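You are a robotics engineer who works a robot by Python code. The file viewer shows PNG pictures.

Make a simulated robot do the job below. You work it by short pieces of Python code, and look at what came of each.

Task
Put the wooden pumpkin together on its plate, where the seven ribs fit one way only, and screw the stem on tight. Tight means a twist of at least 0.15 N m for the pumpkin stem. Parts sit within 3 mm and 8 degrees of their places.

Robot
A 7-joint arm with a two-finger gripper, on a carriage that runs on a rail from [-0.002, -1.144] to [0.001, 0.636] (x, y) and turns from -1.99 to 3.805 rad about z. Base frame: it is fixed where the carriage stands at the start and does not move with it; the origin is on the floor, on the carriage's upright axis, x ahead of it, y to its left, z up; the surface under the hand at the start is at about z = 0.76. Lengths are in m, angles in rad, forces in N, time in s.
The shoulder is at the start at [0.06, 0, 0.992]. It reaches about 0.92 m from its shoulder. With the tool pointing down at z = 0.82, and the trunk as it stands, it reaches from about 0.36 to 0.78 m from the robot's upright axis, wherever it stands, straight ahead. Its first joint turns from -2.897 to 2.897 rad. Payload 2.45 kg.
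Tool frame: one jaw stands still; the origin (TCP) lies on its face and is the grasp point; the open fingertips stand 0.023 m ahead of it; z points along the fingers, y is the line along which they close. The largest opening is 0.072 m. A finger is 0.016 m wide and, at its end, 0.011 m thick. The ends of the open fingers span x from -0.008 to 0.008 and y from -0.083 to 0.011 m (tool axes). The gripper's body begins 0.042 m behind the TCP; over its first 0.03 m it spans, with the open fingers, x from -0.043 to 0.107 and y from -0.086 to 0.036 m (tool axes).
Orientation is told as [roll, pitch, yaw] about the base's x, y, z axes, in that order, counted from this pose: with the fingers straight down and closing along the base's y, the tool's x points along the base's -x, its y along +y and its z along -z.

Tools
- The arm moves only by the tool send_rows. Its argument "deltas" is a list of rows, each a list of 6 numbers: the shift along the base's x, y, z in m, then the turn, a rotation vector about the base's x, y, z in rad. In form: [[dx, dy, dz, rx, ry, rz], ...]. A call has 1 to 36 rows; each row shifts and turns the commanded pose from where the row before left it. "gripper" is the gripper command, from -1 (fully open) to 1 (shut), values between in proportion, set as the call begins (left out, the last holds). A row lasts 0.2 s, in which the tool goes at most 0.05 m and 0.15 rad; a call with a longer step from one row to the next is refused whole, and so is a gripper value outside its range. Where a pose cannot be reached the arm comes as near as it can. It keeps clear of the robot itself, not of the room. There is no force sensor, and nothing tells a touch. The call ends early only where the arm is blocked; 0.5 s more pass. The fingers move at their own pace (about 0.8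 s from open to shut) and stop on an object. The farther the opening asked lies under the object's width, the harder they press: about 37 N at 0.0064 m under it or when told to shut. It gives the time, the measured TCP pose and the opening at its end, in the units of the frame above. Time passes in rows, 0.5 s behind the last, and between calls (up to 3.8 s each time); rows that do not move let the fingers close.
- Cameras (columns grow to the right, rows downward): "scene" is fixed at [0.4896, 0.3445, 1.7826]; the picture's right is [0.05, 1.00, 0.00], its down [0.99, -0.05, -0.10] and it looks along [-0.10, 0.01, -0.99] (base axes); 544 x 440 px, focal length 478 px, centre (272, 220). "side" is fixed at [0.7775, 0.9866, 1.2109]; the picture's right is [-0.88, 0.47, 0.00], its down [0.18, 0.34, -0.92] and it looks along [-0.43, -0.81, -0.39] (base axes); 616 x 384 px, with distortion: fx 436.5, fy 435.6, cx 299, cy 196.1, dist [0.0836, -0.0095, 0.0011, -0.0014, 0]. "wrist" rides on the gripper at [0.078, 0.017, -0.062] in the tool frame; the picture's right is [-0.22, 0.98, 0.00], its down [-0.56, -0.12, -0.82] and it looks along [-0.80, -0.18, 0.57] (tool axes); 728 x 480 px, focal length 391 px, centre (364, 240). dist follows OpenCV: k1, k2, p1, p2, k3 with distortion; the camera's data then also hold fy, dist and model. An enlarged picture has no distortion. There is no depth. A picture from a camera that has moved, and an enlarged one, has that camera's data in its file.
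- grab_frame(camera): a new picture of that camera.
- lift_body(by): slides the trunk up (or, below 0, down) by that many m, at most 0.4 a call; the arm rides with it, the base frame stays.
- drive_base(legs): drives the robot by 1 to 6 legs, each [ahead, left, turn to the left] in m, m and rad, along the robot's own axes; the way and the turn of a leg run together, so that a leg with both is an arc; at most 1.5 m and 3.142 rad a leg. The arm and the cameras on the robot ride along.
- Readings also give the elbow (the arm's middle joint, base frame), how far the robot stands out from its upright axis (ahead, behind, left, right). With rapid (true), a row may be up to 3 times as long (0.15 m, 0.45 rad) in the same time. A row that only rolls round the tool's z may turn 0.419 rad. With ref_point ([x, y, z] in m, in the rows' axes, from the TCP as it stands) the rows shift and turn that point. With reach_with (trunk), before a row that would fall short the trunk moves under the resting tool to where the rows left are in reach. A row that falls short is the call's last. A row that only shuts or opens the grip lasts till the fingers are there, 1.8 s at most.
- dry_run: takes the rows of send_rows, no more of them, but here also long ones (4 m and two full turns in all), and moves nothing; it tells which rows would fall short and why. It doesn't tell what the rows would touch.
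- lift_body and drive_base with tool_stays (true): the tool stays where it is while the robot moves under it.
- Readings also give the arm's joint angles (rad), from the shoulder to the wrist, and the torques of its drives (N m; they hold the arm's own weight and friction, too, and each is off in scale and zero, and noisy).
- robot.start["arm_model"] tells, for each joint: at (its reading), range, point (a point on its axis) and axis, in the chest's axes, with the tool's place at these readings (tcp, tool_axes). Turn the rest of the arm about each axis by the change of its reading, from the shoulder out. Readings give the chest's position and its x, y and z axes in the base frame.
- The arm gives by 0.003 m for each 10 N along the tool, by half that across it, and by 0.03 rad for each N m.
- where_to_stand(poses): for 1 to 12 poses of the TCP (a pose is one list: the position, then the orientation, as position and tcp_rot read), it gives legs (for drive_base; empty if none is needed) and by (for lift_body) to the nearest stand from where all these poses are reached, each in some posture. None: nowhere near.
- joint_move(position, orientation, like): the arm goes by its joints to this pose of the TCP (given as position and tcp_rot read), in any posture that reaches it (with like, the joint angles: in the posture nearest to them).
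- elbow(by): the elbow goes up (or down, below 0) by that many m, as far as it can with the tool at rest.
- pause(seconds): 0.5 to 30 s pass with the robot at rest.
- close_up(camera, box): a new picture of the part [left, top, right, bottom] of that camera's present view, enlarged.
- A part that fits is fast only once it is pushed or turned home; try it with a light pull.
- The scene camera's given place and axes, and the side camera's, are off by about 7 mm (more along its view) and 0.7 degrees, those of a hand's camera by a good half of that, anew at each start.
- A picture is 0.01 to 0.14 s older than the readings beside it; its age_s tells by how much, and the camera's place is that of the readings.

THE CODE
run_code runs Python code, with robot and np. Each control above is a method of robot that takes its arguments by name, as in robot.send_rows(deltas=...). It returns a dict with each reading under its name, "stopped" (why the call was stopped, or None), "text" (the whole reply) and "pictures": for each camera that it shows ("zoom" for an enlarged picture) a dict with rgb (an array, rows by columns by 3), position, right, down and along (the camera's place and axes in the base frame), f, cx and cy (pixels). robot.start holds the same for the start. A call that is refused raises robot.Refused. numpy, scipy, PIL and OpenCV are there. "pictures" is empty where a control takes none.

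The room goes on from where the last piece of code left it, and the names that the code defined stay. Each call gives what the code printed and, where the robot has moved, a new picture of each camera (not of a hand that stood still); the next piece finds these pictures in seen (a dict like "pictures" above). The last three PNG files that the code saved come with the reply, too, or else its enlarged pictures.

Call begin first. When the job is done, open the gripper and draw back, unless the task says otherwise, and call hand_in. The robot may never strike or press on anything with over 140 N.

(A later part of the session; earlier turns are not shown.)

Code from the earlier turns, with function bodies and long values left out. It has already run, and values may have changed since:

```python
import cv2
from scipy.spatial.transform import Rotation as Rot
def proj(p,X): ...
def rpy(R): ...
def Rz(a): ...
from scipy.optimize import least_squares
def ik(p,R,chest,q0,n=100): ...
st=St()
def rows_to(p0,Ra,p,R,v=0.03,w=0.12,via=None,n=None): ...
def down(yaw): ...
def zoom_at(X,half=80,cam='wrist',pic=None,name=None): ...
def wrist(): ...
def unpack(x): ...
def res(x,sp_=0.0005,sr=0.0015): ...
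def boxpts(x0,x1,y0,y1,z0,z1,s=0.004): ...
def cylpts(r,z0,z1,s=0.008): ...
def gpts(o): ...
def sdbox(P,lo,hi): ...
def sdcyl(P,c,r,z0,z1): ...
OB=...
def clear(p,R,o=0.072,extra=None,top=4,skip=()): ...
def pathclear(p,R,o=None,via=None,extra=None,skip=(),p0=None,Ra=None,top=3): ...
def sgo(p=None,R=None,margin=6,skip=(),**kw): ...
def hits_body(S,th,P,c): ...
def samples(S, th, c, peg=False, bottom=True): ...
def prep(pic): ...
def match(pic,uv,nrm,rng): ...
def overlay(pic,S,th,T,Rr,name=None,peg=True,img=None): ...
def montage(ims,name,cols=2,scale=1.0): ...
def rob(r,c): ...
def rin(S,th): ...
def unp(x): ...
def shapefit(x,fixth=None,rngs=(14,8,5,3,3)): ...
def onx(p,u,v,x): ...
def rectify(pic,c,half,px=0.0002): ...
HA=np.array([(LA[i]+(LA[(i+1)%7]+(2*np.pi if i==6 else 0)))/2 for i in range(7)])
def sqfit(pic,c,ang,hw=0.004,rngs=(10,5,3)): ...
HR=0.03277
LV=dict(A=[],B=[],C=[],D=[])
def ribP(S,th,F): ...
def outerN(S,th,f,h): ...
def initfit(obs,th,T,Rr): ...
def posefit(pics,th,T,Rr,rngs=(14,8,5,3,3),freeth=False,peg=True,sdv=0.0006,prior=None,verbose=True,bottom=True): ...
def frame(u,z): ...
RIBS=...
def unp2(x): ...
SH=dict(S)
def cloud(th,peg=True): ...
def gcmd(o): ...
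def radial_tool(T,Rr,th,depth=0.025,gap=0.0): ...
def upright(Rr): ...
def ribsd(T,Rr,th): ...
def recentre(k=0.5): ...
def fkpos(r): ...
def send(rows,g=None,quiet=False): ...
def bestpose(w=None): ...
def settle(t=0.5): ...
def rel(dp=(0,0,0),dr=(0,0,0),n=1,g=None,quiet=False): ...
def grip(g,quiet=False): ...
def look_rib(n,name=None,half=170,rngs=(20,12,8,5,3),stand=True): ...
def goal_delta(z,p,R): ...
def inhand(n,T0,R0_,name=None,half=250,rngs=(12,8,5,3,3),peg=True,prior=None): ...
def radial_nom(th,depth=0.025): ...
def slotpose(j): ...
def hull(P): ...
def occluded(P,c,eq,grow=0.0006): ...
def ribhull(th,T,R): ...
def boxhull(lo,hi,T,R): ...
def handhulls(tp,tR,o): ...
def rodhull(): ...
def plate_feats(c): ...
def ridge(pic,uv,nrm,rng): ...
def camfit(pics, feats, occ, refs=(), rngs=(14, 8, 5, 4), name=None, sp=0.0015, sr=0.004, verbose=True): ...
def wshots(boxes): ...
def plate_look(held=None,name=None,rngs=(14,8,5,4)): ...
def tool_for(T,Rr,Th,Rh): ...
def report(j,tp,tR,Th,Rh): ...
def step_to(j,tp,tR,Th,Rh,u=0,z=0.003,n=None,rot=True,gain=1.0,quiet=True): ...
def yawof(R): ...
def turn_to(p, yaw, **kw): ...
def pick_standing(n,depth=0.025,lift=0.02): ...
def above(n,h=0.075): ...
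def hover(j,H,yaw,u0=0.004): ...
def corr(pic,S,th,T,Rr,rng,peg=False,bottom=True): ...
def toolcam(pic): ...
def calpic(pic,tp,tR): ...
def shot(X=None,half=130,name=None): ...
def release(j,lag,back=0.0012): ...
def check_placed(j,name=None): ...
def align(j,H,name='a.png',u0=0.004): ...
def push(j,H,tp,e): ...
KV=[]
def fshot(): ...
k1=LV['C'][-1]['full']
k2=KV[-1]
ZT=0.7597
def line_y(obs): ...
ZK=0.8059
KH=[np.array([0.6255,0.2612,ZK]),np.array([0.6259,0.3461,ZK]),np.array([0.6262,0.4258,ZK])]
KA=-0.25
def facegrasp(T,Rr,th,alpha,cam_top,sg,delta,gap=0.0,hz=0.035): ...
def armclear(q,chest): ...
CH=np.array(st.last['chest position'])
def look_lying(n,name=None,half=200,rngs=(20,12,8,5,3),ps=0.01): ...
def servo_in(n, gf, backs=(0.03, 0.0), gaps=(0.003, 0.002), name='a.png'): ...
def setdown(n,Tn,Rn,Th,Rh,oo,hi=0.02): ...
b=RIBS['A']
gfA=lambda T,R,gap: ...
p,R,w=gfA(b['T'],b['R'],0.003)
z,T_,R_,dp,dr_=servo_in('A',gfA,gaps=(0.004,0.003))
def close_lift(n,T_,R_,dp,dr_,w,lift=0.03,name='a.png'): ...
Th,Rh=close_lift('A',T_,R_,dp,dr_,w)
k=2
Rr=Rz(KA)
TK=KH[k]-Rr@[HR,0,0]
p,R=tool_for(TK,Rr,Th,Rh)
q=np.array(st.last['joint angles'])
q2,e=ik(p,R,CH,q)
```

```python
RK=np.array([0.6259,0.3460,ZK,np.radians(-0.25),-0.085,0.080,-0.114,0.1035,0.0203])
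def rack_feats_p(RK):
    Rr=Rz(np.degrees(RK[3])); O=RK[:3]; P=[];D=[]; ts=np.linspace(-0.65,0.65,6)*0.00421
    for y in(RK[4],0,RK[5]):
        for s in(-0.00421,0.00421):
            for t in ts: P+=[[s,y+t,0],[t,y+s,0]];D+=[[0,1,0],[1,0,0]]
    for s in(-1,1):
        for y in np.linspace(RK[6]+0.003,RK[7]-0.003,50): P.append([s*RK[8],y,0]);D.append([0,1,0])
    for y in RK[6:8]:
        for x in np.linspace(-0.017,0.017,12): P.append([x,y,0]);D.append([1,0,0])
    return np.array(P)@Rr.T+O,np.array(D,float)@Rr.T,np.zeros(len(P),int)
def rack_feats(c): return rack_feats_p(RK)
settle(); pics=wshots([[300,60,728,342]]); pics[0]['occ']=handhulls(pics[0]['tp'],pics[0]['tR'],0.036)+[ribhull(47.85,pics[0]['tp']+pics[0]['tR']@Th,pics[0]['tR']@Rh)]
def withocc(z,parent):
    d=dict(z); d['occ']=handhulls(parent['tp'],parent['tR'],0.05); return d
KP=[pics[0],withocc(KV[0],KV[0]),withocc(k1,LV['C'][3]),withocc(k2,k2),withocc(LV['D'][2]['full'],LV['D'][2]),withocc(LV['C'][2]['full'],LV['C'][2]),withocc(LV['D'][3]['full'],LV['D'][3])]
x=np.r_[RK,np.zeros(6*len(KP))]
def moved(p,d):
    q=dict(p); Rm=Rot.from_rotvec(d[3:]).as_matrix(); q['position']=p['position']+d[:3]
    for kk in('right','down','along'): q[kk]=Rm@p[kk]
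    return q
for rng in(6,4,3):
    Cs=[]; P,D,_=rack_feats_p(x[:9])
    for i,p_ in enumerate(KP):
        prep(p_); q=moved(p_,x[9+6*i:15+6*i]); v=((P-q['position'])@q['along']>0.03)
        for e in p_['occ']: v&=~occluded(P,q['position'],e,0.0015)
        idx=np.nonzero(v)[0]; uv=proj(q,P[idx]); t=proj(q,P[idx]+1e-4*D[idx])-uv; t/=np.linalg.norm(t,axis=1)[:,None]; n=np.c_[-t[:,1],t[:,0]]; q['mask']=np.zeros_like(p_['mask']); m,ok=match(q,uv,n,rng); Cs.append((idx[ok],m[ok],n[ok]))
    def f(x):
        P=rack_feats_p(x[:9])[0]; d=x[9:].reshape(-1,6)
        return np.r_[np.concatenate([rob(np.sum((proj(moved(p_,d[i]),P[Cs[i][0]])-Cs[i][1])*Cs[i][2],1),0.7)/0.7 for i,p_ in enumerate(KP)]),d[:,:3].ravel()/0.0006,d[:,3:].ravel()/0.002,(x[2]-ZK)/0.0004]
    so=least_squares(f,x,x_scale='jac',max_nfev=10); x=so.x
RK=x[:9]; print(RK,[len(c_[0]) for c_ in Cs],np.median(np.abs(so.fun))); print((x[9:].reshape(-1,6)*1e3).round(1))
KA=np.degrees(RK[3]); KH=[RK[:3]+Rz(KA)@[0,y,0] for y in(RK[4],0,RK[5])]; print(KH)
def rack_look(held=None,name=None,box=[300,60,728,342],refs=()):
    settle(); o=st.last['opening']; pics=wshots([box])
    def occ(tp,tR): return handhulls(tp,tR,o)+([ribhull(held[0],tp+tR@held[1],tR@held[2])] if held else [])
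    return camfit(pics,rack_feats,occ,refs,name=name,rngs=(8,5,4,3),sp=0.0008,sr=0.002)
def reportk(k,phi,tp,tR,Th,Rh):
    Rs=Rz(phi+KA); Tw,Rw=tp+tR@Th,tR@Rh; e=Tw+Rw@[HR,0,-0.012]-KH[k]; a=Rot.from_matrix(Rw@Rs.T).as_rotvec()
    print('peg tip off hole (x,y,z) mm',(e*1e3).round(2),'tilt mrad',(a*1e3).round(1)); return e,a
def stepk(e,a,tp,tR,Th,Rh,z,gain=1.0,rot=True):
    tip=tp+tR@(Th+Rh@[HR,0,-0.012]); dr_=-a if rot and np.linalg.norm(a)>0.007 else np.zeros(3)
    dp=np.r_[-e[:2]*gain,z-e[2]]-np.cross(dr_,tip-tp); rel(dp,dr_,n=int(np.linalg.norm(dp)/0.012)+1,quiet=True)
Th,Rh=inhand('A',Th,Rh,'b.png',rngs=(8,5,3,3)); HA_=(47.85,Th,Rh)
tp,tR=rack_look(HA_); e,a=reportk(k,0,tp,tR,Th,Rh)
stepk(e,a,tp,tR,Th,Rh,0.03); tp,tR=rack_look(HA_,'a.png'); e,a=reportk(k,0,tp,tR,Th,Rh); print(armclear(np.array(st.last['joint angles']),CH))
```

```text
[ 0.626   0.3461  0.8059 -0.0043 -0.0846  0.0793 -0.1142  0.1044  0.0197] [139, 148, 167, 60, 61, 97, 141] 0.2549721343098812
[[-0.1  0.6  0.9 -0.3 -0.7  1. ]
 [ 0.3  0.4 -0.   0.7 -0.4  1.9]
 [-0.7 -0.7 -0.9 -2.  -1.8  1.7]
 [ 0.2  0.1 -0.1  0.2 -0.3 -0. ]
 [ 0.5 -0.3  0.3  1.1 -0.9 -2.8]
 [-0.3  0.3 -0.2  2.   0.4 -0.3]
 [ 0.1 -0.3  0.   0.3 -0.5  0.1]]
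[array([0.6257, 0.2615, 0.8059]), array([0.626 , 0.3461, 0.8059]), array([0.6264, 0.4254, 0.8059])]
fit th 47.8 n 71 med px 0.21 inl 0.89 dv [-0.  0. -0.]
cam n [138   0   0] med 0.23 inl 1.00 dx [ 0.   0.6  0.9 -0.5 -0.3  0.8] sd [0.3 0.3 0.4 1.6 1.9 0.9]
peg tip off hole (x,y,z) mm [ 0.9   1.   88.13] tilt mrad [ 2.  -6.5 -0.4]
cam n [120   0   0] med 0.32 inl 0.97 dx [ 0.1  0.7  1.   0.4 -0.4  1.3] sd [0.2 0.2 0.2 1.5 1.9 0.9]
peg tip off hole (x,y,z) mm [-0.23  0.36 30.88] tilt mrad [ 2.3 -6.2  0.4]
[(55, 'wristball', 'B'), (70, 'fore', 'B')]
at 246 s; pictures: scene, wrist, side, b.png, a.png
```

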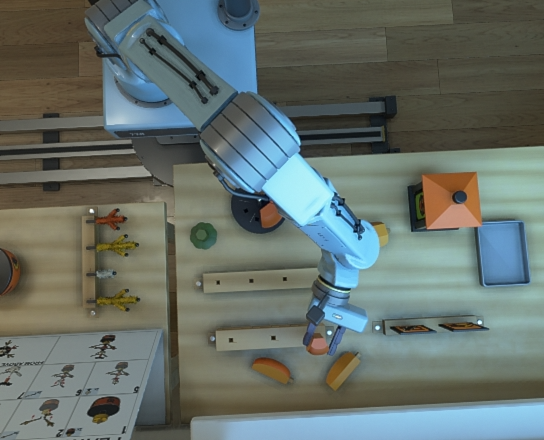

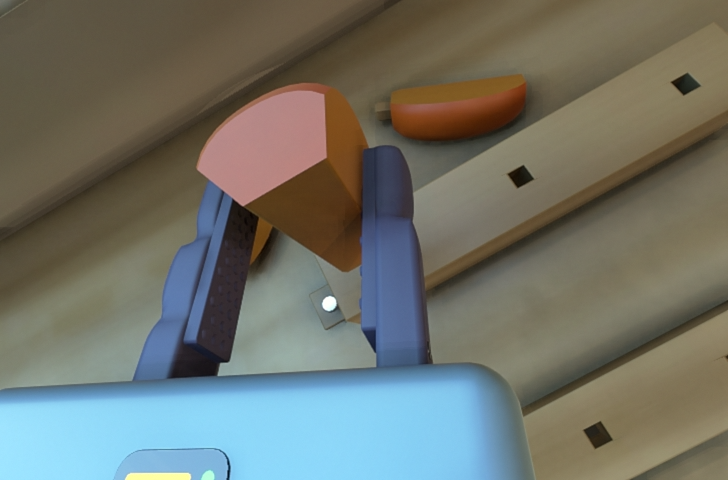

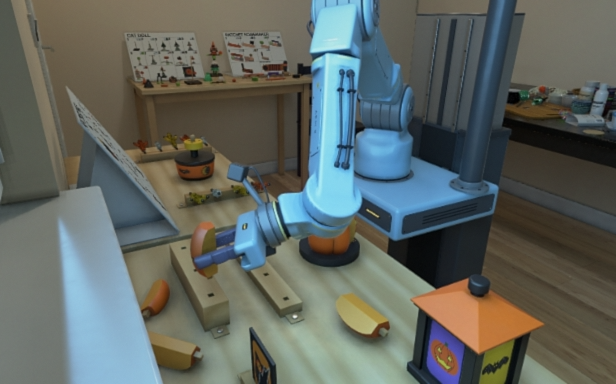

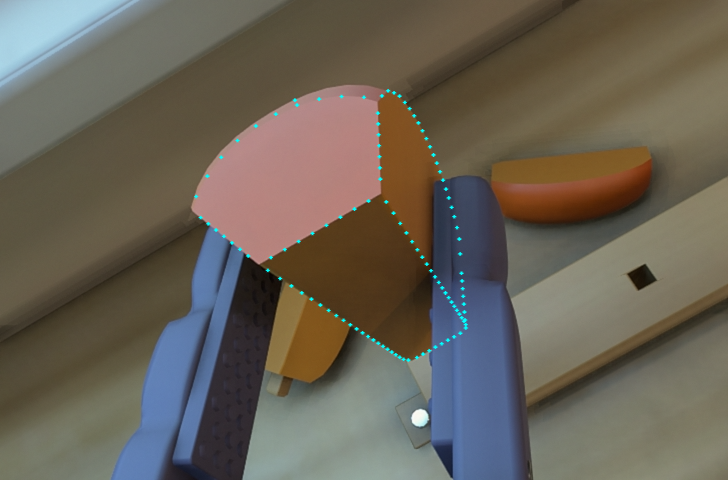

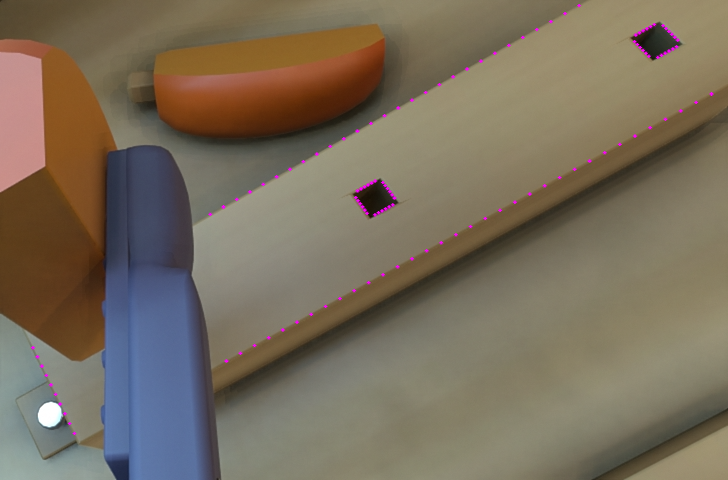

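```python
def alignk(k,phi,H,e,a,tp,tR,box=[300,40,728,322]):
    th,Th,Rh=H
    stepk(e,a,tp,tR,Th,Rh,0.003); tp,tR=rack_look(H,box=box); e,a=reportk(k,phi,tp,tR,Th,Rh)
    for it in range(4):
        if np.abs(e[:2]).max()<0.0004: break
        stepk(e,a,tp,tR,Th,Rh,0.003,0.7,False); tp,tR=rack_look(H,box=box); e,a=reportk(k,phi,tp,tR,Th,Rh)
    return tp,tR,e,a
def sidezoom(X,half=52,name='c.png'):
    sd_=robot.grab_frame(camera='side')['pictures']['side']; return zoom_at(np.array(X)+[0,-0.006,0],half,'side',sd_,name)
tp,tR,e,a=alignk(k,0,HA_,e,a,tp,tR); sidezoom(KH[k]+[0,0,0.02]); print(armclear(np.array(st.last['joint angles']),CH))
```

```text
cam n [90  0  0] med 0.41 inl 0.94 dx [-0.1  0.3  0.6 -1.4 -0.3  0.4] sd [0.1 0.1 0.2 1.5 1.9 1. ]
peg tip off hole (x,y,z) mm [ 0.08 -0.45  1.93] tilt mrad [ 0.6 -7.5  0.7]
cam n [91  0  0] med 0.40 inl 0.96 dx [-0.1  0.3  0.3 -1.3 -0.5  1.1] sd [0.1 0.1 0.2 1.4 1.9 1. ]
peg tip off hole (x,y,z) mm [ 0.09 -0.48  2.88] tilt mrad [ 0.6 -6.9  0.7]
cam n [91  0  0] med 0.38 inl 0.95 dx [-0.1  0.3  0.2 -1.2 -0.5  1.1] sd [0.1 0.1 0.2 1.4 1.9 1. ]
peg tip off hole (x,y,z) mm [ 0.12 -0.48  2.84] tilt mrad [ 0.6 -6.9  0.7]
cam n [94  0  0] med 0.37 inl 0.95 dx [ 0.1  0.2  0.6 -1.6 -0.7  0.9] sd [0.1 0.1 0.2 1.4 1.9 1. ]
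peg tip off hole (x,y,z) mm [0.25 0.63 3.69] tilt mrad [ 0.5 -7.4  0.7]
cam n [92  0  0] med 0.29 inl 0.95 dx [-0.1  0.4 -0.  -1.1 -0.4  0.7] sd [0.1 0.1 0.2 1.5 1.9 1. ]
peg tip off hole (x,y,z) mm [0.25 0.66 2.61] tilt mrad [ 0.7 -7.2  0.8]
[(30, 'wristball', 'B'), (45, 'fore', 'B')]
at 252 s; pictures: scene, wrist, side, c.png
```

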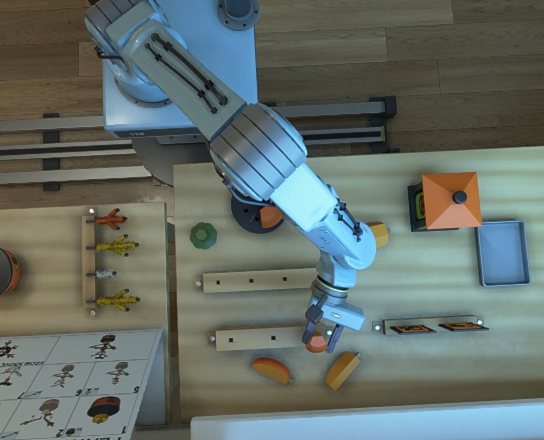

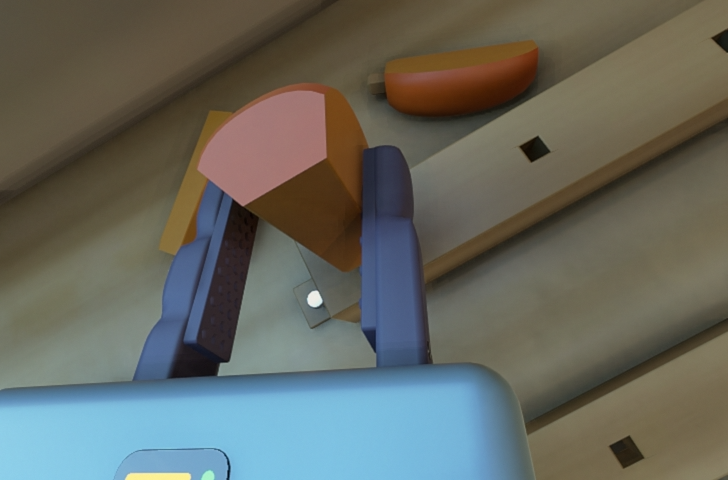

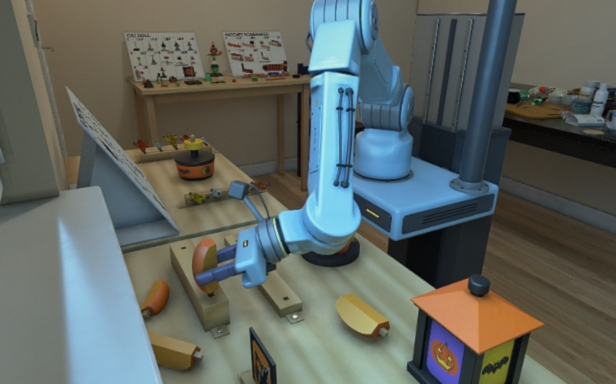

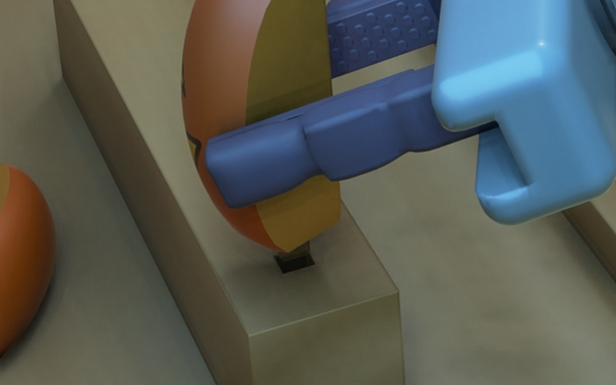

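```python
def pushk(k,phi,n,H,tp,e,box=[300,40,728,322]):
    th,Th,Rh=H; st.K=0; off=st.p[2]-tp[2]; z0=e[2]; lat=-0.5*e[:2]
    for dz in(z0+0.003,0.0045,0.0045,0.001):
        rel([lat[0],lat[1],-dz],n=2,quiet=True); lat=lat*0; tp,tR=rack_look(H,box=box); lag=st.p[2]-tp[2]-off; print('lag mm %.1f'%(lag*1e3),end=' '); e,a=reportk(k,phi,tp,tR,Th,Rh)
        if lag<-0.002: break
    T2,R2=inhand(n,Th,Rh,'b.png',peg=False); c=np.array([HR,0,0.038]); print('slip',((T2+R2@c-Th-Rh@c)*1e3).round(2),(Rot.from_matrix(R2@Rh.T).as_rotvec()*1e3).round(0)); e,a=reportk(k,phi,tp,tR,T2,R2)
    sidezoom(KH[k]+[0,0,0.025]); return lag,e,a
lag,e,a=pushk(k,0,'A',HA_,tp,e)
```

```text
cam n [81  0  0] med 0.44 inl 0.94 dx [-0.4  0.4  0.4 -0.5 -0.5  2.4] sd [0.1 0.1 0.2 1.9 1.9 1. ]
lag mm -0.0 peg tip off hole (x,y,z) mm [-0.27 -0.22 -2.98] tilt mrad [ 1.2 -7.8  0.8]
cam n [78  0  0] med 0.47 inl 0.92 dx [ 0.3  0.3  0.5 -0.5 -0.6  2.2] sd [0.1 0.1 0.2 1.9 1.9 1. ]
lag mm 0.2 peg tip off hole (x,y,z) mm [-0.25 -0.15 -7.66] tilt mrad [ 1.4 -7.9  1.1]
cam n [75  0  0] med 0.46 inl 0.93 dx [-0.2  0.1  0.9 -0.4 -0.4  1.6] sd [0.1 0.1 0.2 1.9 1.9 1.1]
lag mm -0.4 peg tip off hole (x,y,z) mm [ -0.24  -0.16 -11.57] tilt mrad [ 1.5 -7.6  1.2]
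cam n [75  0  0] med 0.44 inl 0.92 dx [-0.3  0.4  0.7 -0.2 -0.4  1.3] sd [0.1 0.1 0.2 1.9 1.9 1.1]
lag mm -1.3 peg tip off hole (x,y,z) mm [ -0.19  -0.15 -11.61] tilt mrad [  1.9 -10.4   1. ]
fit th 47.9 n 71 med px 0.12 inl 0.96 dv [ 0.  0. -0.]
slip [-0.17 -0.04  0.11] [ 1. -1. -1.]
peg tip off hole (x,y,z) mm [ -0.2   -0.13 -11.81] tilt mrad [ 2.  -9.1  2.6]
at 256 s; pictures: scene, wrist, side, b.png, c.png
```

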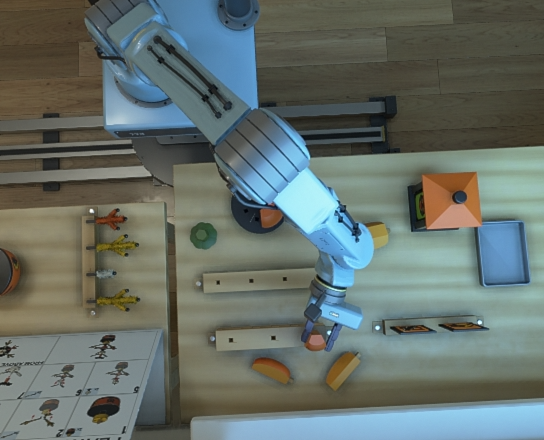

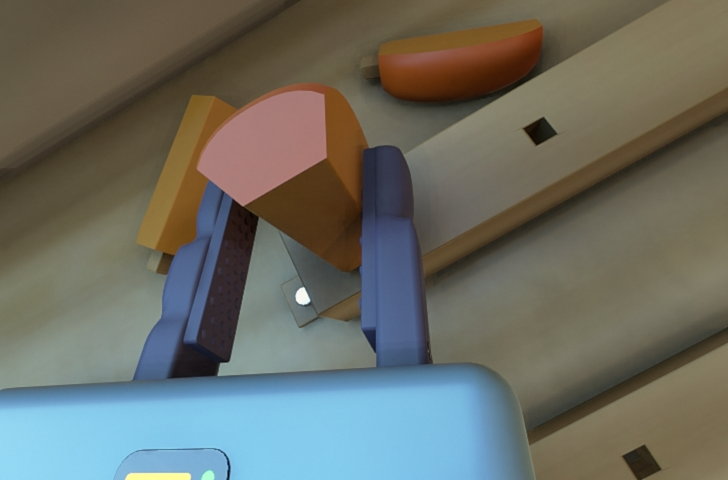

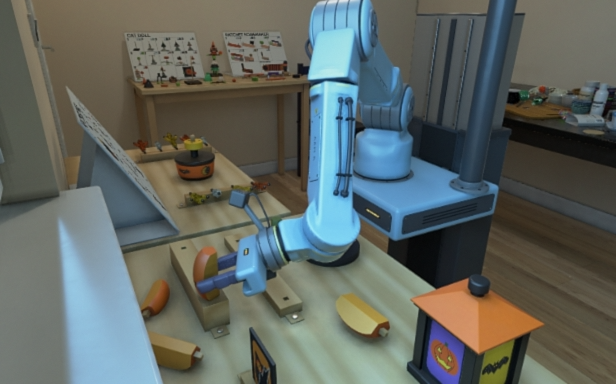

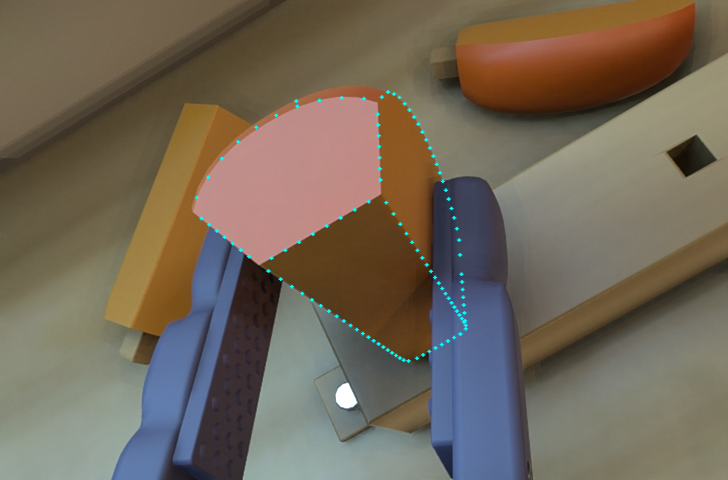

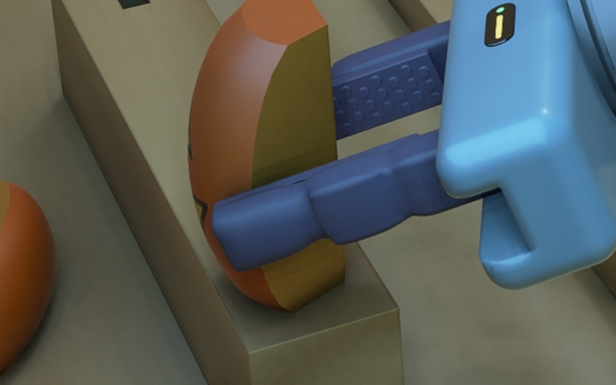

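```python
def releasek(k,phi,n,lag,oo=0.056):
    rel([0,0,-lag*0.8],quiet=True); grip(gcmd(oo),quiet=True); rel(st.R[:,1]*0.005,quiet=True); st.held=None
    Rr=Rz(phi+KA); RIBS[n]['T'],RIBS[n]['R']=KH[k]-Rr@[HR,0,0],Rr
    rel(-st.R[:,2]*0.03+[0,0,0.03],n=4,quiet=True); st.K=0.4; OB[n]=ribsd(RIBS[n]['T'],Rr,RIBS[n]['th'])
    sgo(st.p+[0,0,0.06],margin=3)
releasek(k,0,'A',lag)
p,R=above('A'); print(p,pathclear(p+[-0.03,0,0.02],R))
sgo(p+[-0.03,0,0.02],R,w=0.1); sgo(p,R)
H_=pick_standing('A')
```

```text
clear [(9.8, 'fix', 'A'), (23.7, 'mov', 'A')] at [0.5839 0.425  0.9456] [ -0.2  70.1 156.2] err mm [-0.4  0.1 -1.1] mrad [ 1. -0.  5.] open 0.056 q [-0.66  0.78  0.18  1.78 -2.14  1.41 -1.04]
[0.6128 0.4255 0.9336] [(32.1, 'mov', 'A'), (36.3, 'fix', 'A'), (70.6, 'side', 'A')]
clear [(32.1, 'mov', 'A'), (36.3, 'fix', 'A')] at [0.582  0.4255 0.9523] [ 0.2  0.  89.9] err mm [-0.8  0.  -1.3] mrad [0. 4. 3.] open 0.056 q [-0.12  0.87  0.76  1.35 -1.    1.38 -1.02]
clear [(25.0, 'mov', 'A'), (25.1, 'fix', 'A')] at [0.6127 0.4249 0.9329] [ 0.3  0.  89.9] err mm [-0.1 -0.6 -0.8] mrad [0. 6. 3.] open 0.056 q [-0.14  0.94  0.73  1.23 -1.02  1.41 -1.09]
fit th 47.8 n 104 med px 0.18 inl 0.90 dv [0. 0. 0.]
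[ -0.6643   0.1741 -15.9296] [-0.6978 -3.9245 -3.7928]
fit th 47.8 n 110 med px 0.25 inl 0.90 dv [ 0.  0. -0.]
[  0.835   -0.07   -58.4039] [-0.6584 -3.2827 -5.4478]
fit th 47.9 n 79 med px 0.33 inl 0.85 dv [ 0.  0. -0.]
[1.4071 0.2151 0.0814] [-0.2058 -3.327  -3.8591]
at [0.6145 0.4251 0.8581] [ 0.1  0.  89.3] err mm [ 0.6 -0.3 -0.4] mrad [0. 2. 2.] open 0.0341 q [-0.15  1.04  0.69  1.28 -1.02  1.25 -0.98]
at [0.6141 0.426  0.8964] [ 0.1  0.  89.3] err mm [ 0.2  0.5 -0.1] mrad [0. 2. 2.] open 0.0341 q [-0.14  0.99  0.72  1.26 -1.02  1.33 -1.03]
fit th 47.8 n 77 med px 0.38 inl 0.88 dv [-0. -0.  0.]
in hand [-0.3538  0.7561 -0.088 ] [  1.7975 -27.4494   0.0465]
at 273 s; pictures: scene, wrist, side, a.png
```

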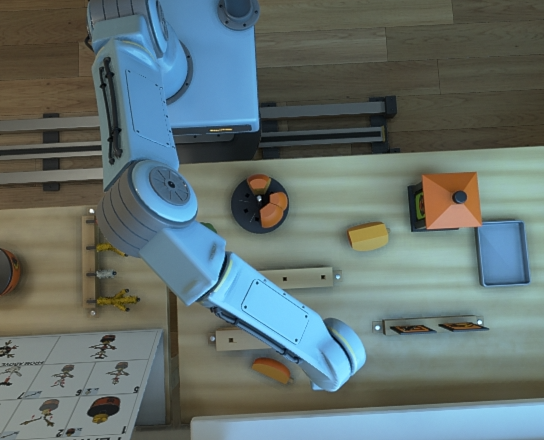

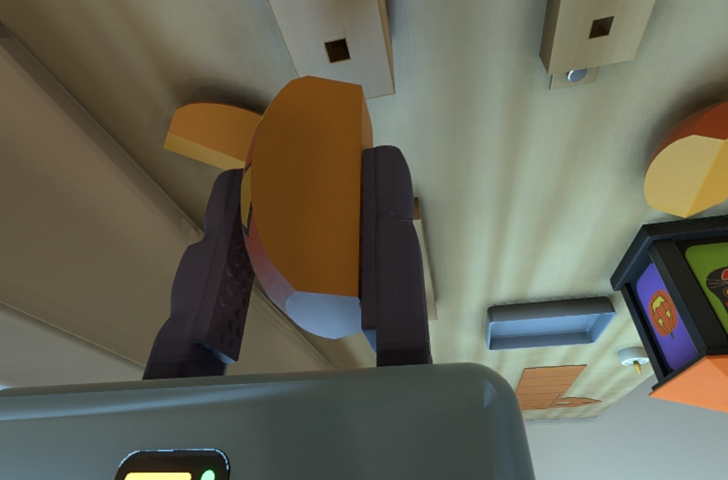

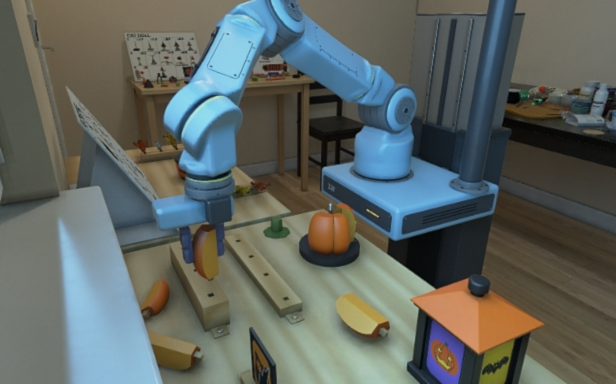

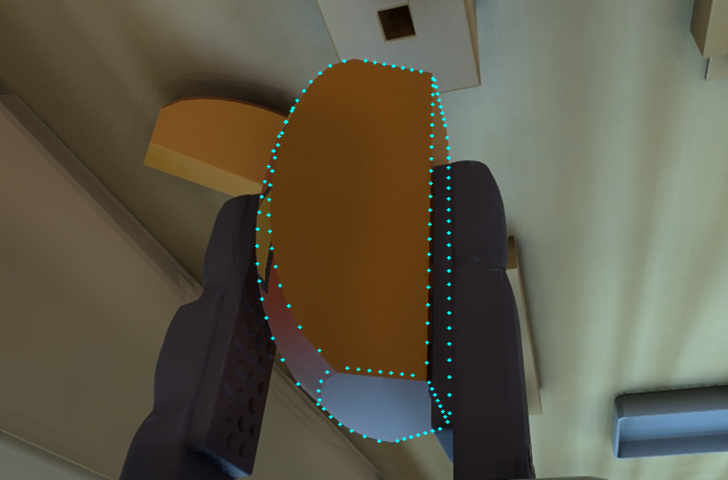

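```python
def prep(pic):
    if 'lab' not in pic:
        im=np.asarray(pic['rgb']).astype(np.uint8); pic['lab']=cv2.GaussianBlur(cv2.cvtColor(im,cv2.COLOR_RGB2LAB).astype(np.float32),(0,0),0.9)
        pic['mask']=np.zeros(im.shape[:2],bool)
    return pic
Tn,Rn=radial_nom(47.85); Th,Rh=inhand('A',Tn+[0,0.0007,0],Rn,'b.png',peg=False); print('in hand',(Th-Tn)*1e3,Rot.from_matrix(Rh@Rn.T).as_rotvec()*1e3)
H_=(47.85,Th,Rh); st.held=cloud(47.85)@Rh.T+Th
assert np.linalg.norm(Rot.from_matrix(Rh@Rn.T).as_rotvec())<0.015
j=0; hover(j,H_,np.degrees(HA[j])+90); tp,tR,e=align(j,H_)
```

```text
fit th 47.8 n 100 med px 0.29 inl 0.88 dv [ 0.  0. -0.]
in hand [-0.2072  0.6895  0.1669] [-1.5324 -5.5604 -2.8128]
clear [(10.3, 'held', 'p6'), (23.9, 'held', 'rod')] at [0.3358 0.3111 0.9312] [ -0.1   0.6 -38.1] err mm [ 0.7 -0.2 -0. ] mrad [2. 4. 0.] open 0.0341 q [-0.2   0.28  0.46  2.37 -0.38  0.62  1.33]
cam n [55  0 74] med 0.10 inl 1.00 dx [ 0.5  0.2  0.4 -2.  -0.5 -1.6] sd [0.4 0.2 0.4 1.7 1.7 2.7]
peg tip off hole (u,t,z) mm [ 3.45  0.8  88.55] tilt mrad [-2.9 -1.6 -1.9]
cam n [ 44   0 101] med 0.16 inl 1.00 dx [ 0.1 -0.   0.4 -2.9  0.1 -1.3] sd [0.3 0.2 0.3 1.7 1.5 2.5]
peg tip off hole (u,t,z) mm [ 4.21 -0.06 70.11] tilt mrad [-2.9 -1.5 -1.1]
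cam n [ 20   0 145] med 0.38 inl 1.00 dx [ 0.7 -0.6  0.5 -0.6  0.7 -1.2] sd [0.2 0.1 0.2 1.9 1.3 2.1]
peg tip off hole (u,t,z) mm [ 2.95  0.35 20.32] tilt mrad [-4.5 -0.7 -1.7]
cam n [ 22   1 155] med 0.36 inl 1.00 dx [ 0.5  0.   0.7 -0.6  1.2 -2.5] sd [0.2 0.1 0.1 1.8 1.2 1.9]
peg tip off hole (u,t,z) mm [-0.22 -0.09  3.11] tilt mrad [-5.  -1.6 -2.1]
at 285 s; pictures: scene, wrist, side, b.png, a.png
```

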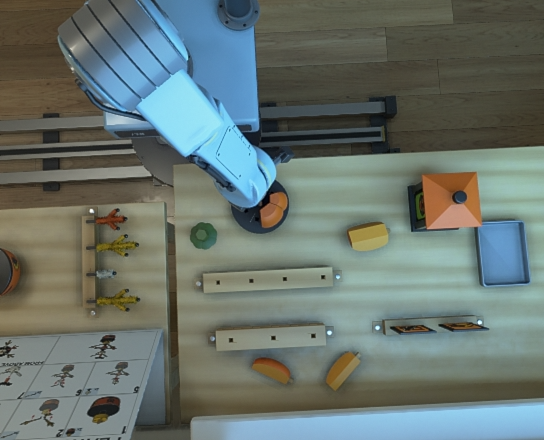

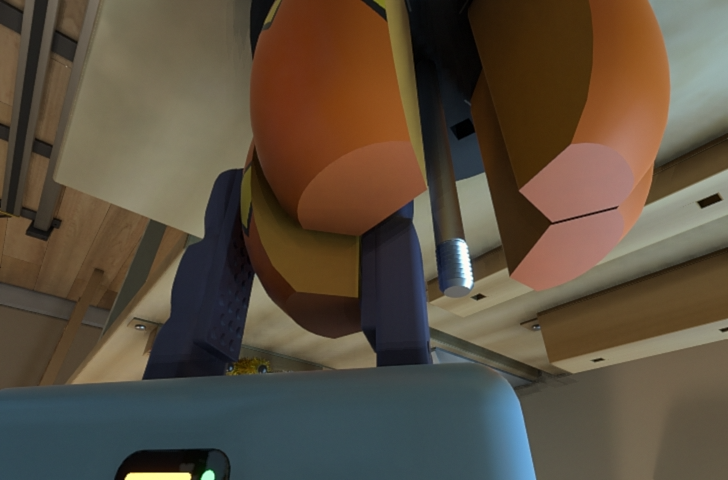

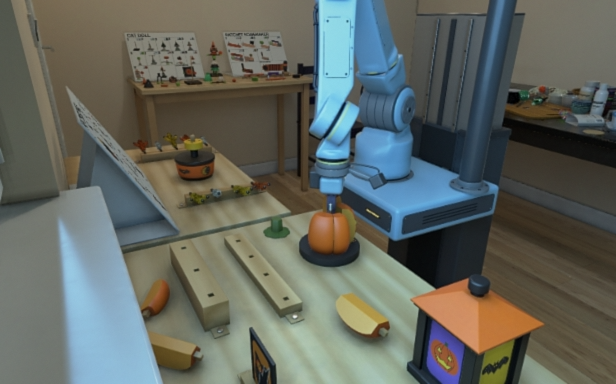

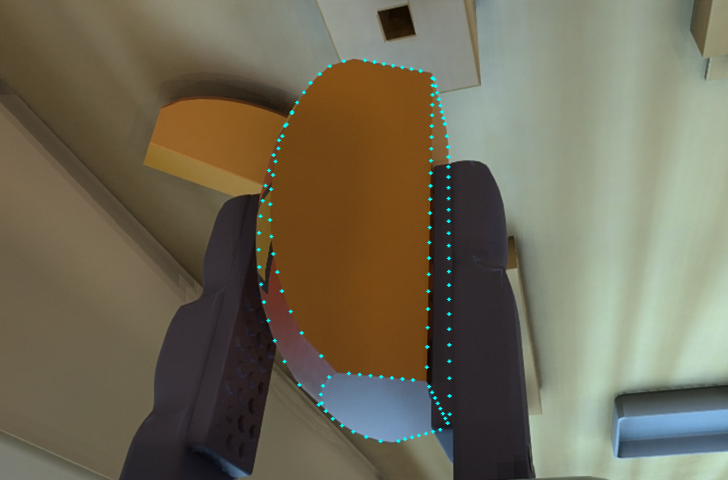

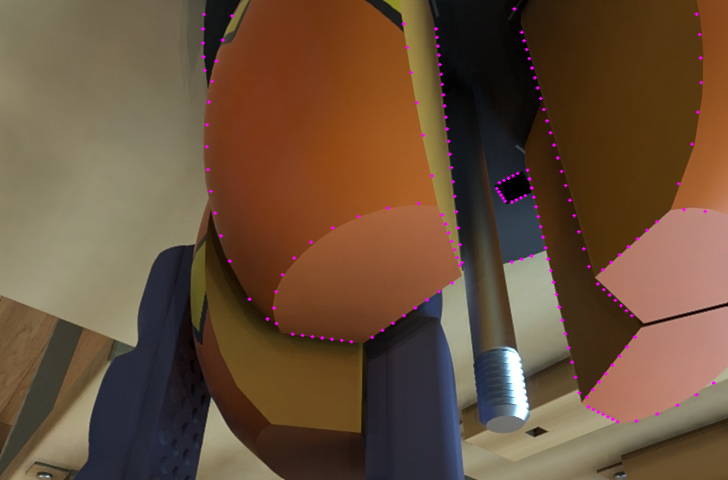

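```python
lag,e,slip=push(j,H_,tp,e)
if e[2]<-0.0113 and abs(slip[2])<0.0012:
    release(j,lag); sgo(st.p+st.R[:,1]*0.02+st.R[:,0]*0.01+[0,0,0.005]); check_placed(j,'c.png')
```

```text
cam n [ 22   2 158] med 0.32 inl 1.00 dx [ 0.6 -0.1  0.2 -1.2  1.2 -2.9] sd [0.1 0.1 0.1 1.7 1.2 1.7]
lag mm -0.1 peg tip off hole (u,t,z) mm [-0.36 -0.12 -2.89] tilt mrad [-4.1 -2.  -2.3]
cam n [ 21   3 154] med 0.27 inl 1.00 dx [ 0.7 -0.5  0.8 -1.5  1.3 -2.7] sd [0.1 0.1 0.1 1.6 1.2 1.7]
lag mm -0.7 peg tip off hole (u,t,z) mm [ 0.05 -0.21 -7.31] tilt mrad [-0.6 -0.8 -1.8]
cam n [ 24   3 140] med 0.29 inl 1.00 dx [ 0.3  0.3  1.1 -1.8  1.7 -1.4] sd [0.1 0.1 0.1 1.6 1.2 1.7]
lag mm -0.6 peg tip off hole (u,t,z) mm [  0.19  -0.17 -11.85] tilt mrad [-3.9 -2.6 -2.1]
cam n [ 25   4 139] med 0.30 inl 1.00 dx [ 0.3  0.1  1.4 -1.7  1.5 -2.2] sd [0.1 0.1 0.1 1.6 1.2 1.7]
lag mm -3.1 peg tip off hole (u,t,z) mm [  0.22  -0.15 -11.93] tilt mrad [-1.9 -3.8 -2.6]
fit th 47.9 n 33 med px 0.56 inl 0.82 dv [ 0.  0. -0.]
slip at top [ 1.37  0.15 -0.11] [-0. -8. -6.]
cam n [ 27   3 154] med 0.32 inl 1.00 dx [ 0.3  0.5  0.8 -1.4  2.2 -1.8] sd [0.1 0.1 0.1 1.6 1.2 1.7]
tool in slot frame [21.0141 -0.4711 53.1117] rin 21.19771346043542
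at [0.3365 0.3164 0.9013] [ -0.1   0.4 -38.1] err mm [-1.4  0.5  1. ] mrad [1. 1. 0.] open 0.05 q [-0.24  0.36  0.43  2.38 -0.46  0.52  1.47]
clear [(11.0, 'fix', 'rod'), (23.0, 'fix', 'p0')] at [0.3417 0.3367 0.9053] [ -0.1   0.4 -38.1] err mm [-0.7 -1.  -0.1] mrad [1. 1. 0.] open 0.05 q [-0.28  0.38  0.43  2.33 -0.46  0.56  1.49]
cam n [ 26   8 192] med 0.28 inl 1.00 dx [ 0.  -0.6  0.1 -0.3 -0.5 -1.4] sd [0.2 0.2 0.3 1.6 1.7 2.2]
fit th 47.9 n 55 med px 0.20 inl 0.91 dv [ 0. -0. -0.]
top off [-0.65 -0.37  0.41] tilt deg [-0.34 -0.02 -0.41]
at 294 s; pictures: scene, wrist, side, b.png, c.png
```

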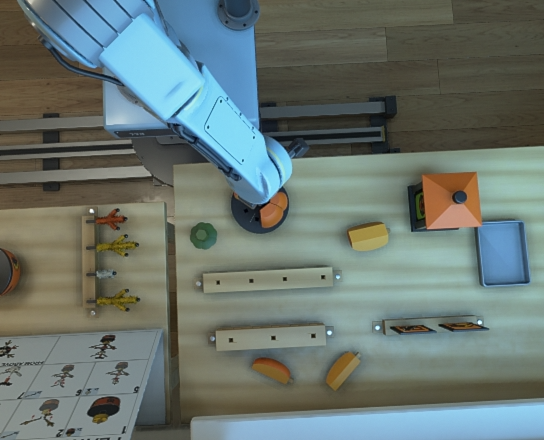

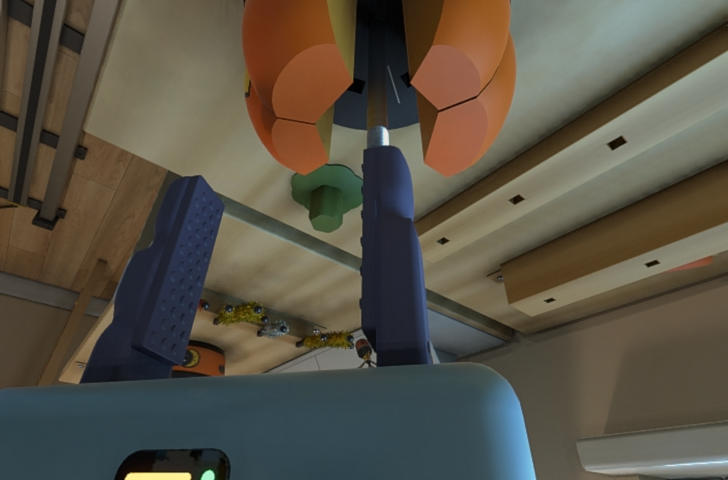

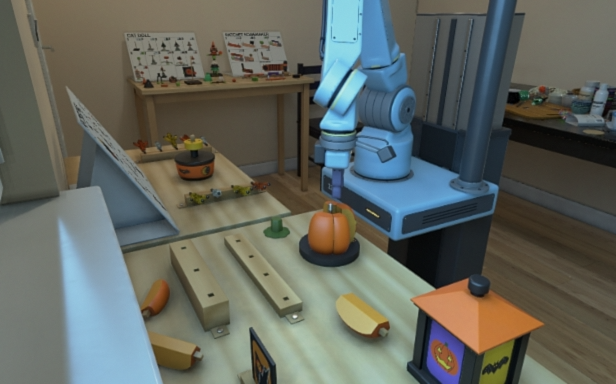

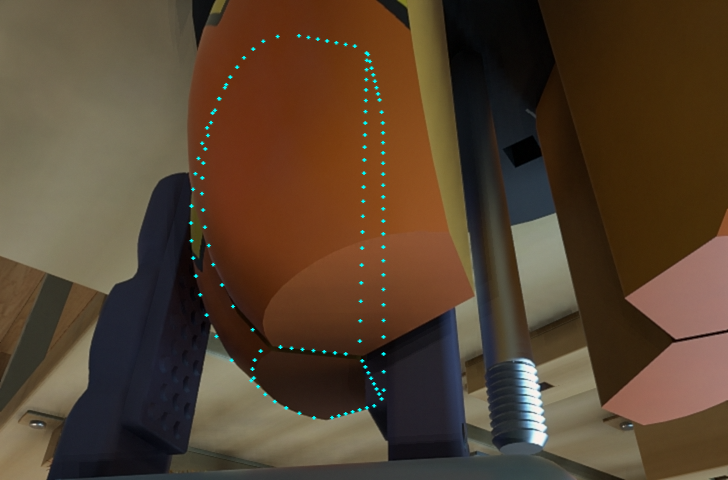

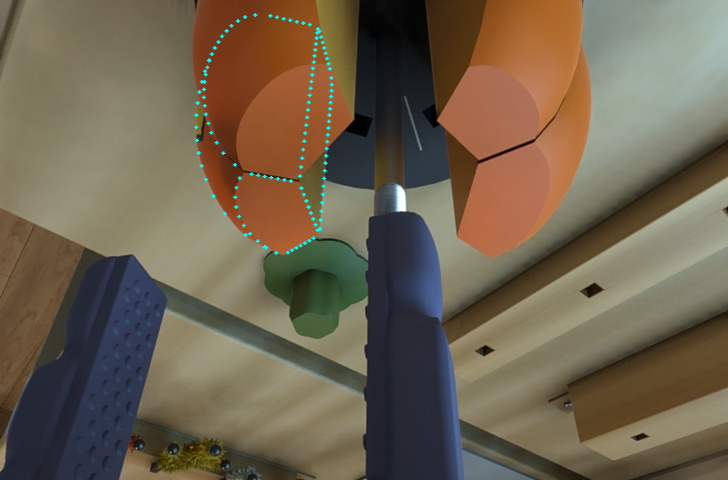

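```python
def chordgrasp(T,Rr,th,alpha,gap=0.0,tipz=0.0008):
    h=Rr[:,2]*[1,1,0]; h/=np.linalg.norm(h); al=np.radians(alpha); up=np.array([0,0,1.])
    zt=-np.cos(al)*up-np.sin(al)*h; xt=np.cos(al)*h-np.sin(al)*up; yt=np.cross(zt,xt)
    F=np.array([[s,hh,1,0] for s in(-1,1) for hh in np.linspace(0.3,0.6,19)]); P=ribP(SH,th,F)@Rr.T+T; d=P@yt
    Ef,Em=P[d.argmax()],P[d.argmin()]; mid=0.5*(Ef+Em); low=(cloud(th)@Rr.T+T)[:,2].min()
    p=mid+yt*((Ef-mid)@yt+gap); ztip=low+tipz+0.008*np.sin(al); p=p+zt*((ztip-p[2])/zt[2]-0.023); R=np.c_[xt,yt,zt]
    return p,R,d.max()-d.min(),(R.T@(Ef-p)*1e3).round(1),(R.T@(Em-p)*1e3).round(1)
b=RIBS['B']; b['T']=b['T']+[0,0,ZT-(cloud(72.35)@b['R'].T+b['T'])[:,2].min()]
for al in(12,16,20):
    p,R,w,e1,e2=chordgrasp(b['T'],b['R'],72.35,al,0.0); print(al,p,np.degrees(rpy(R)).round(0),round(w,4),e1,e2,clear(p,R,0.072,top=5)[2:])
    Th_,Rh_=R.T@(b['T']-p),R.T@b['R']; Rr=Rz(KA); p2,R2=tool_for(KH[2]-Rr@[HR,0,0],Rr,Th_,Rh_); q2,e=ik(p2,R2,CH,np.array([-0.64,1.,0.15,1.7,-2.25,1.4,-0.9]))
    keep=OB.pop('B'); print('   rack',p2,np.degrees(rpy(R2)).round(0),clear(p2,R2,0.06,top=2),q2.round(2),e,armclear(q2,CH)); OB['B']=keep
```

```text
12 [0.4032 0.5531 0.7847] [  0. -12. 100.] 0.0579 [ 2.   0.  17.2] [ -2.  -57.9   2.8] [(0.8, 'mov', 'table'), (11.2, 'mov', 'B'), (17.6, 'body', 'B')]
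   rack [0.6187 0.3998 0.8409] [  0.  75. 165.] [(21.0, 'fix', 'rack1'), (22.1, 'mov', 'rack1')] [-0.63  0.99  0.08  1.82 -2.5   1.38 -0.72] 3.3784914058783946e-07 [(5, 'wristball', 'p3'), (12, 'wristball', 'p4')]
16 [0.4034 0.5523 0.7848] [  0. -16. 100.] 0.0579 [ 2.5  0.  17.4] [ -2.5 -57.9   3.3] [(0.8, 'mov', 'table'), (11.3, 'mov', 'B'), (15.3, 'body', 'B')]
   rack [0.6186 0.3999 0.8417] [  0.  71. 165.] [(20.4, 'fix', 'rack1'), (21.3, 'mov', 'rack1')] [-0.59  0.97  0.12  1.82 -2.46  1.32 -0.75] 1.2999091353981083e-07 [(14, 'wristball', 'p3'), (21, 'wristball', 'p4')]
20 [0.4035 0.5516 0.7848] [  0. -20. 100.] 0.0579 [ 3.  -0.  17.5] [ -3.  -57.9   3.8] [(0.8, 'mov', 'table'), (11.1, 'mov', 'B'), (13.2, 'body', 'B')]
   rack [0.6186 0.3999 0.8425] [  0.  67. 165.] [(19.9, 'fix', 'rack1'), (20.6, 'mov', 'rack1')] [-0.56  0.95  0.17  1.81 -2.41  1.25 -0.79] 9.627930789695695e-08 [(23, 'wristball', 'p3'), (31, 'wristball', 'p4')]
at 294 s; pictures: none, as the robot has not moved
```

```python
gfB=lambda T,R,gap:chordgrasp(T,R,72.35,18,gap,0.001)[:3]
OB['B']=ribsd(b['T'],b['R'],72.35); p,R,w=gfB(b['T'],b['R'],0.005)
sgo(st.p+[0,0,0.04],quiet=True); turn_to([0.45,0.46,0.94],100,g=-1,quiet=True)
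sgo(p-R[:,2]*0.09,R); sgo(p-R[:,2]*0.065,R,quiet=True)
z,T_,R_,dp,dr_=servo_in('B',gfB,backs=(0.035,0.001),gaps=(0.005,0.003))
```

```text
clear [(25.1, 'cam', 'p4'), (25.1, 'fix', 'B')] at [0.4046 0.5236 0.8692] [  0.1 -17.7  99.9] err mm [ 1.4 -0.1 -1.5] mrad [-5.  1.  4.] open 0.0717 q [-0.15  0.89  0.93  1.88 -1.01  0.68 -0.43]
fit th 72.3 n 125 med px 0.21 inl 0.98 dv [ 0.  0. -0.]
moved mm [-1.  -1.1 -0.6] deg [ 0.1 -0.6  0.1]
step [ -2.3   7.6 -29.4] [ 3. -0. -3.]
fit th 72.3 n 113 med px 0.25 inl 0.96 dv [ 0.  0. -0.]
moved mm [-1.  -1.1 -1.4] deg [ 0.  -0.7  0.1]
step [ -0.3   9.8 -33.1] [ 4. -0. -2.]
fit th 72.3 n 105 med px 0.29 inl 0.85 dv [ 0.  0. -0.]
moved mm [-0.3 -1.1 -1.5] deg [ 0.  -0.5  0.2]
left [ 2.6  1.4 -0.8] [-1. -0.  6.] clear [(0.3, 'fix', 'table'), (0.3, 'mov', 'table'), (2.7, 'fix', 'B'), (8.9, 'mov', 'B')]
at 306 s; pictures: scene, wrist, side, a.png
```

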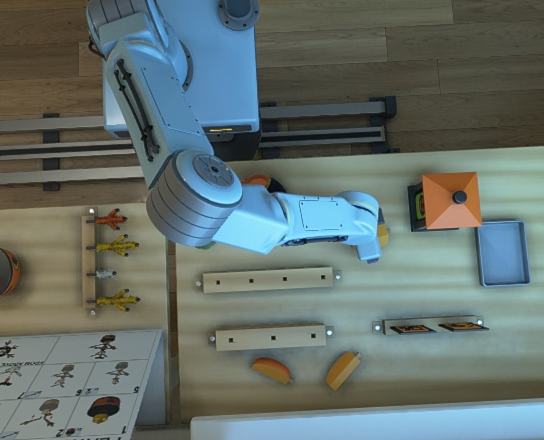

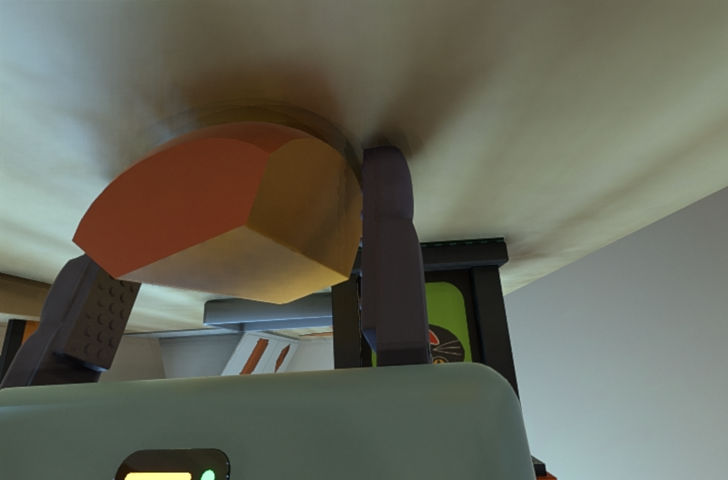

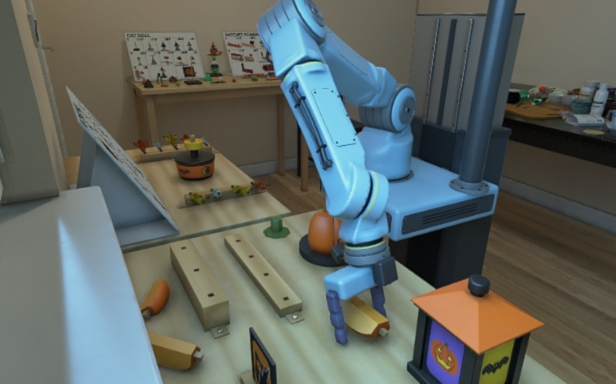

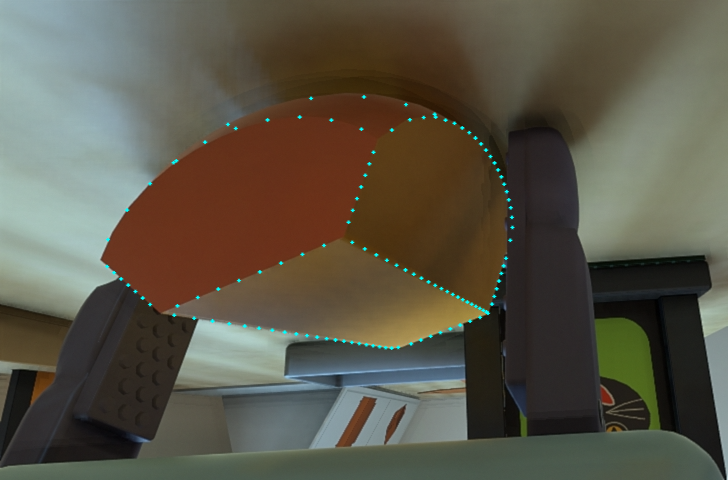

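```python
dp[2]=0.0002; Th,Rh=close_lift('B',T_,R_,dp*1.05,dr_,w,lift=0.015)
F=np.array([[s,hh,1,0] for s in(-1,1) for hh in np.linspace(0.3,0.6,19)]); P=ribP(SH,72.35,F)@Rh.T+Th; print('contacts',P[P[:,1].argmax()]*1e3,P[P[:,1].argmin()]*1e3)
```

```text
at [0.4026 0.5514 0.785 ] [  0.  -18.   99.5] err mm [0.  0.2 0.5] mrad [-5.  1. -3.] open 0.0558 q [-0.3   1.02  0.76  1.82 -1.09  0.51 -0.28]
at [0.4019 0.5514 0.8001] [  0.  -18.   99.5] err mm [-0.7  0.2  0.5] mrad [-5.  1. -3.] open 0.0558 q [-0.29  1.    0.79  1.82 -1.07  0.54 -0.3 ]
fit th 72.3 n 96 med px 0.14 inl 0.93 dv [ 0. -0.  0.]
shift in hand [-0.6295  2.0985 -0.454 ] [ 0.4773 -0.0657  0.0161]
contacts [ 3.1409  1.1278 19.027 ] [ -2.7793 -56.5081   4.2467]
at 310 s; pictures: scene, wrist, side, a.png
```

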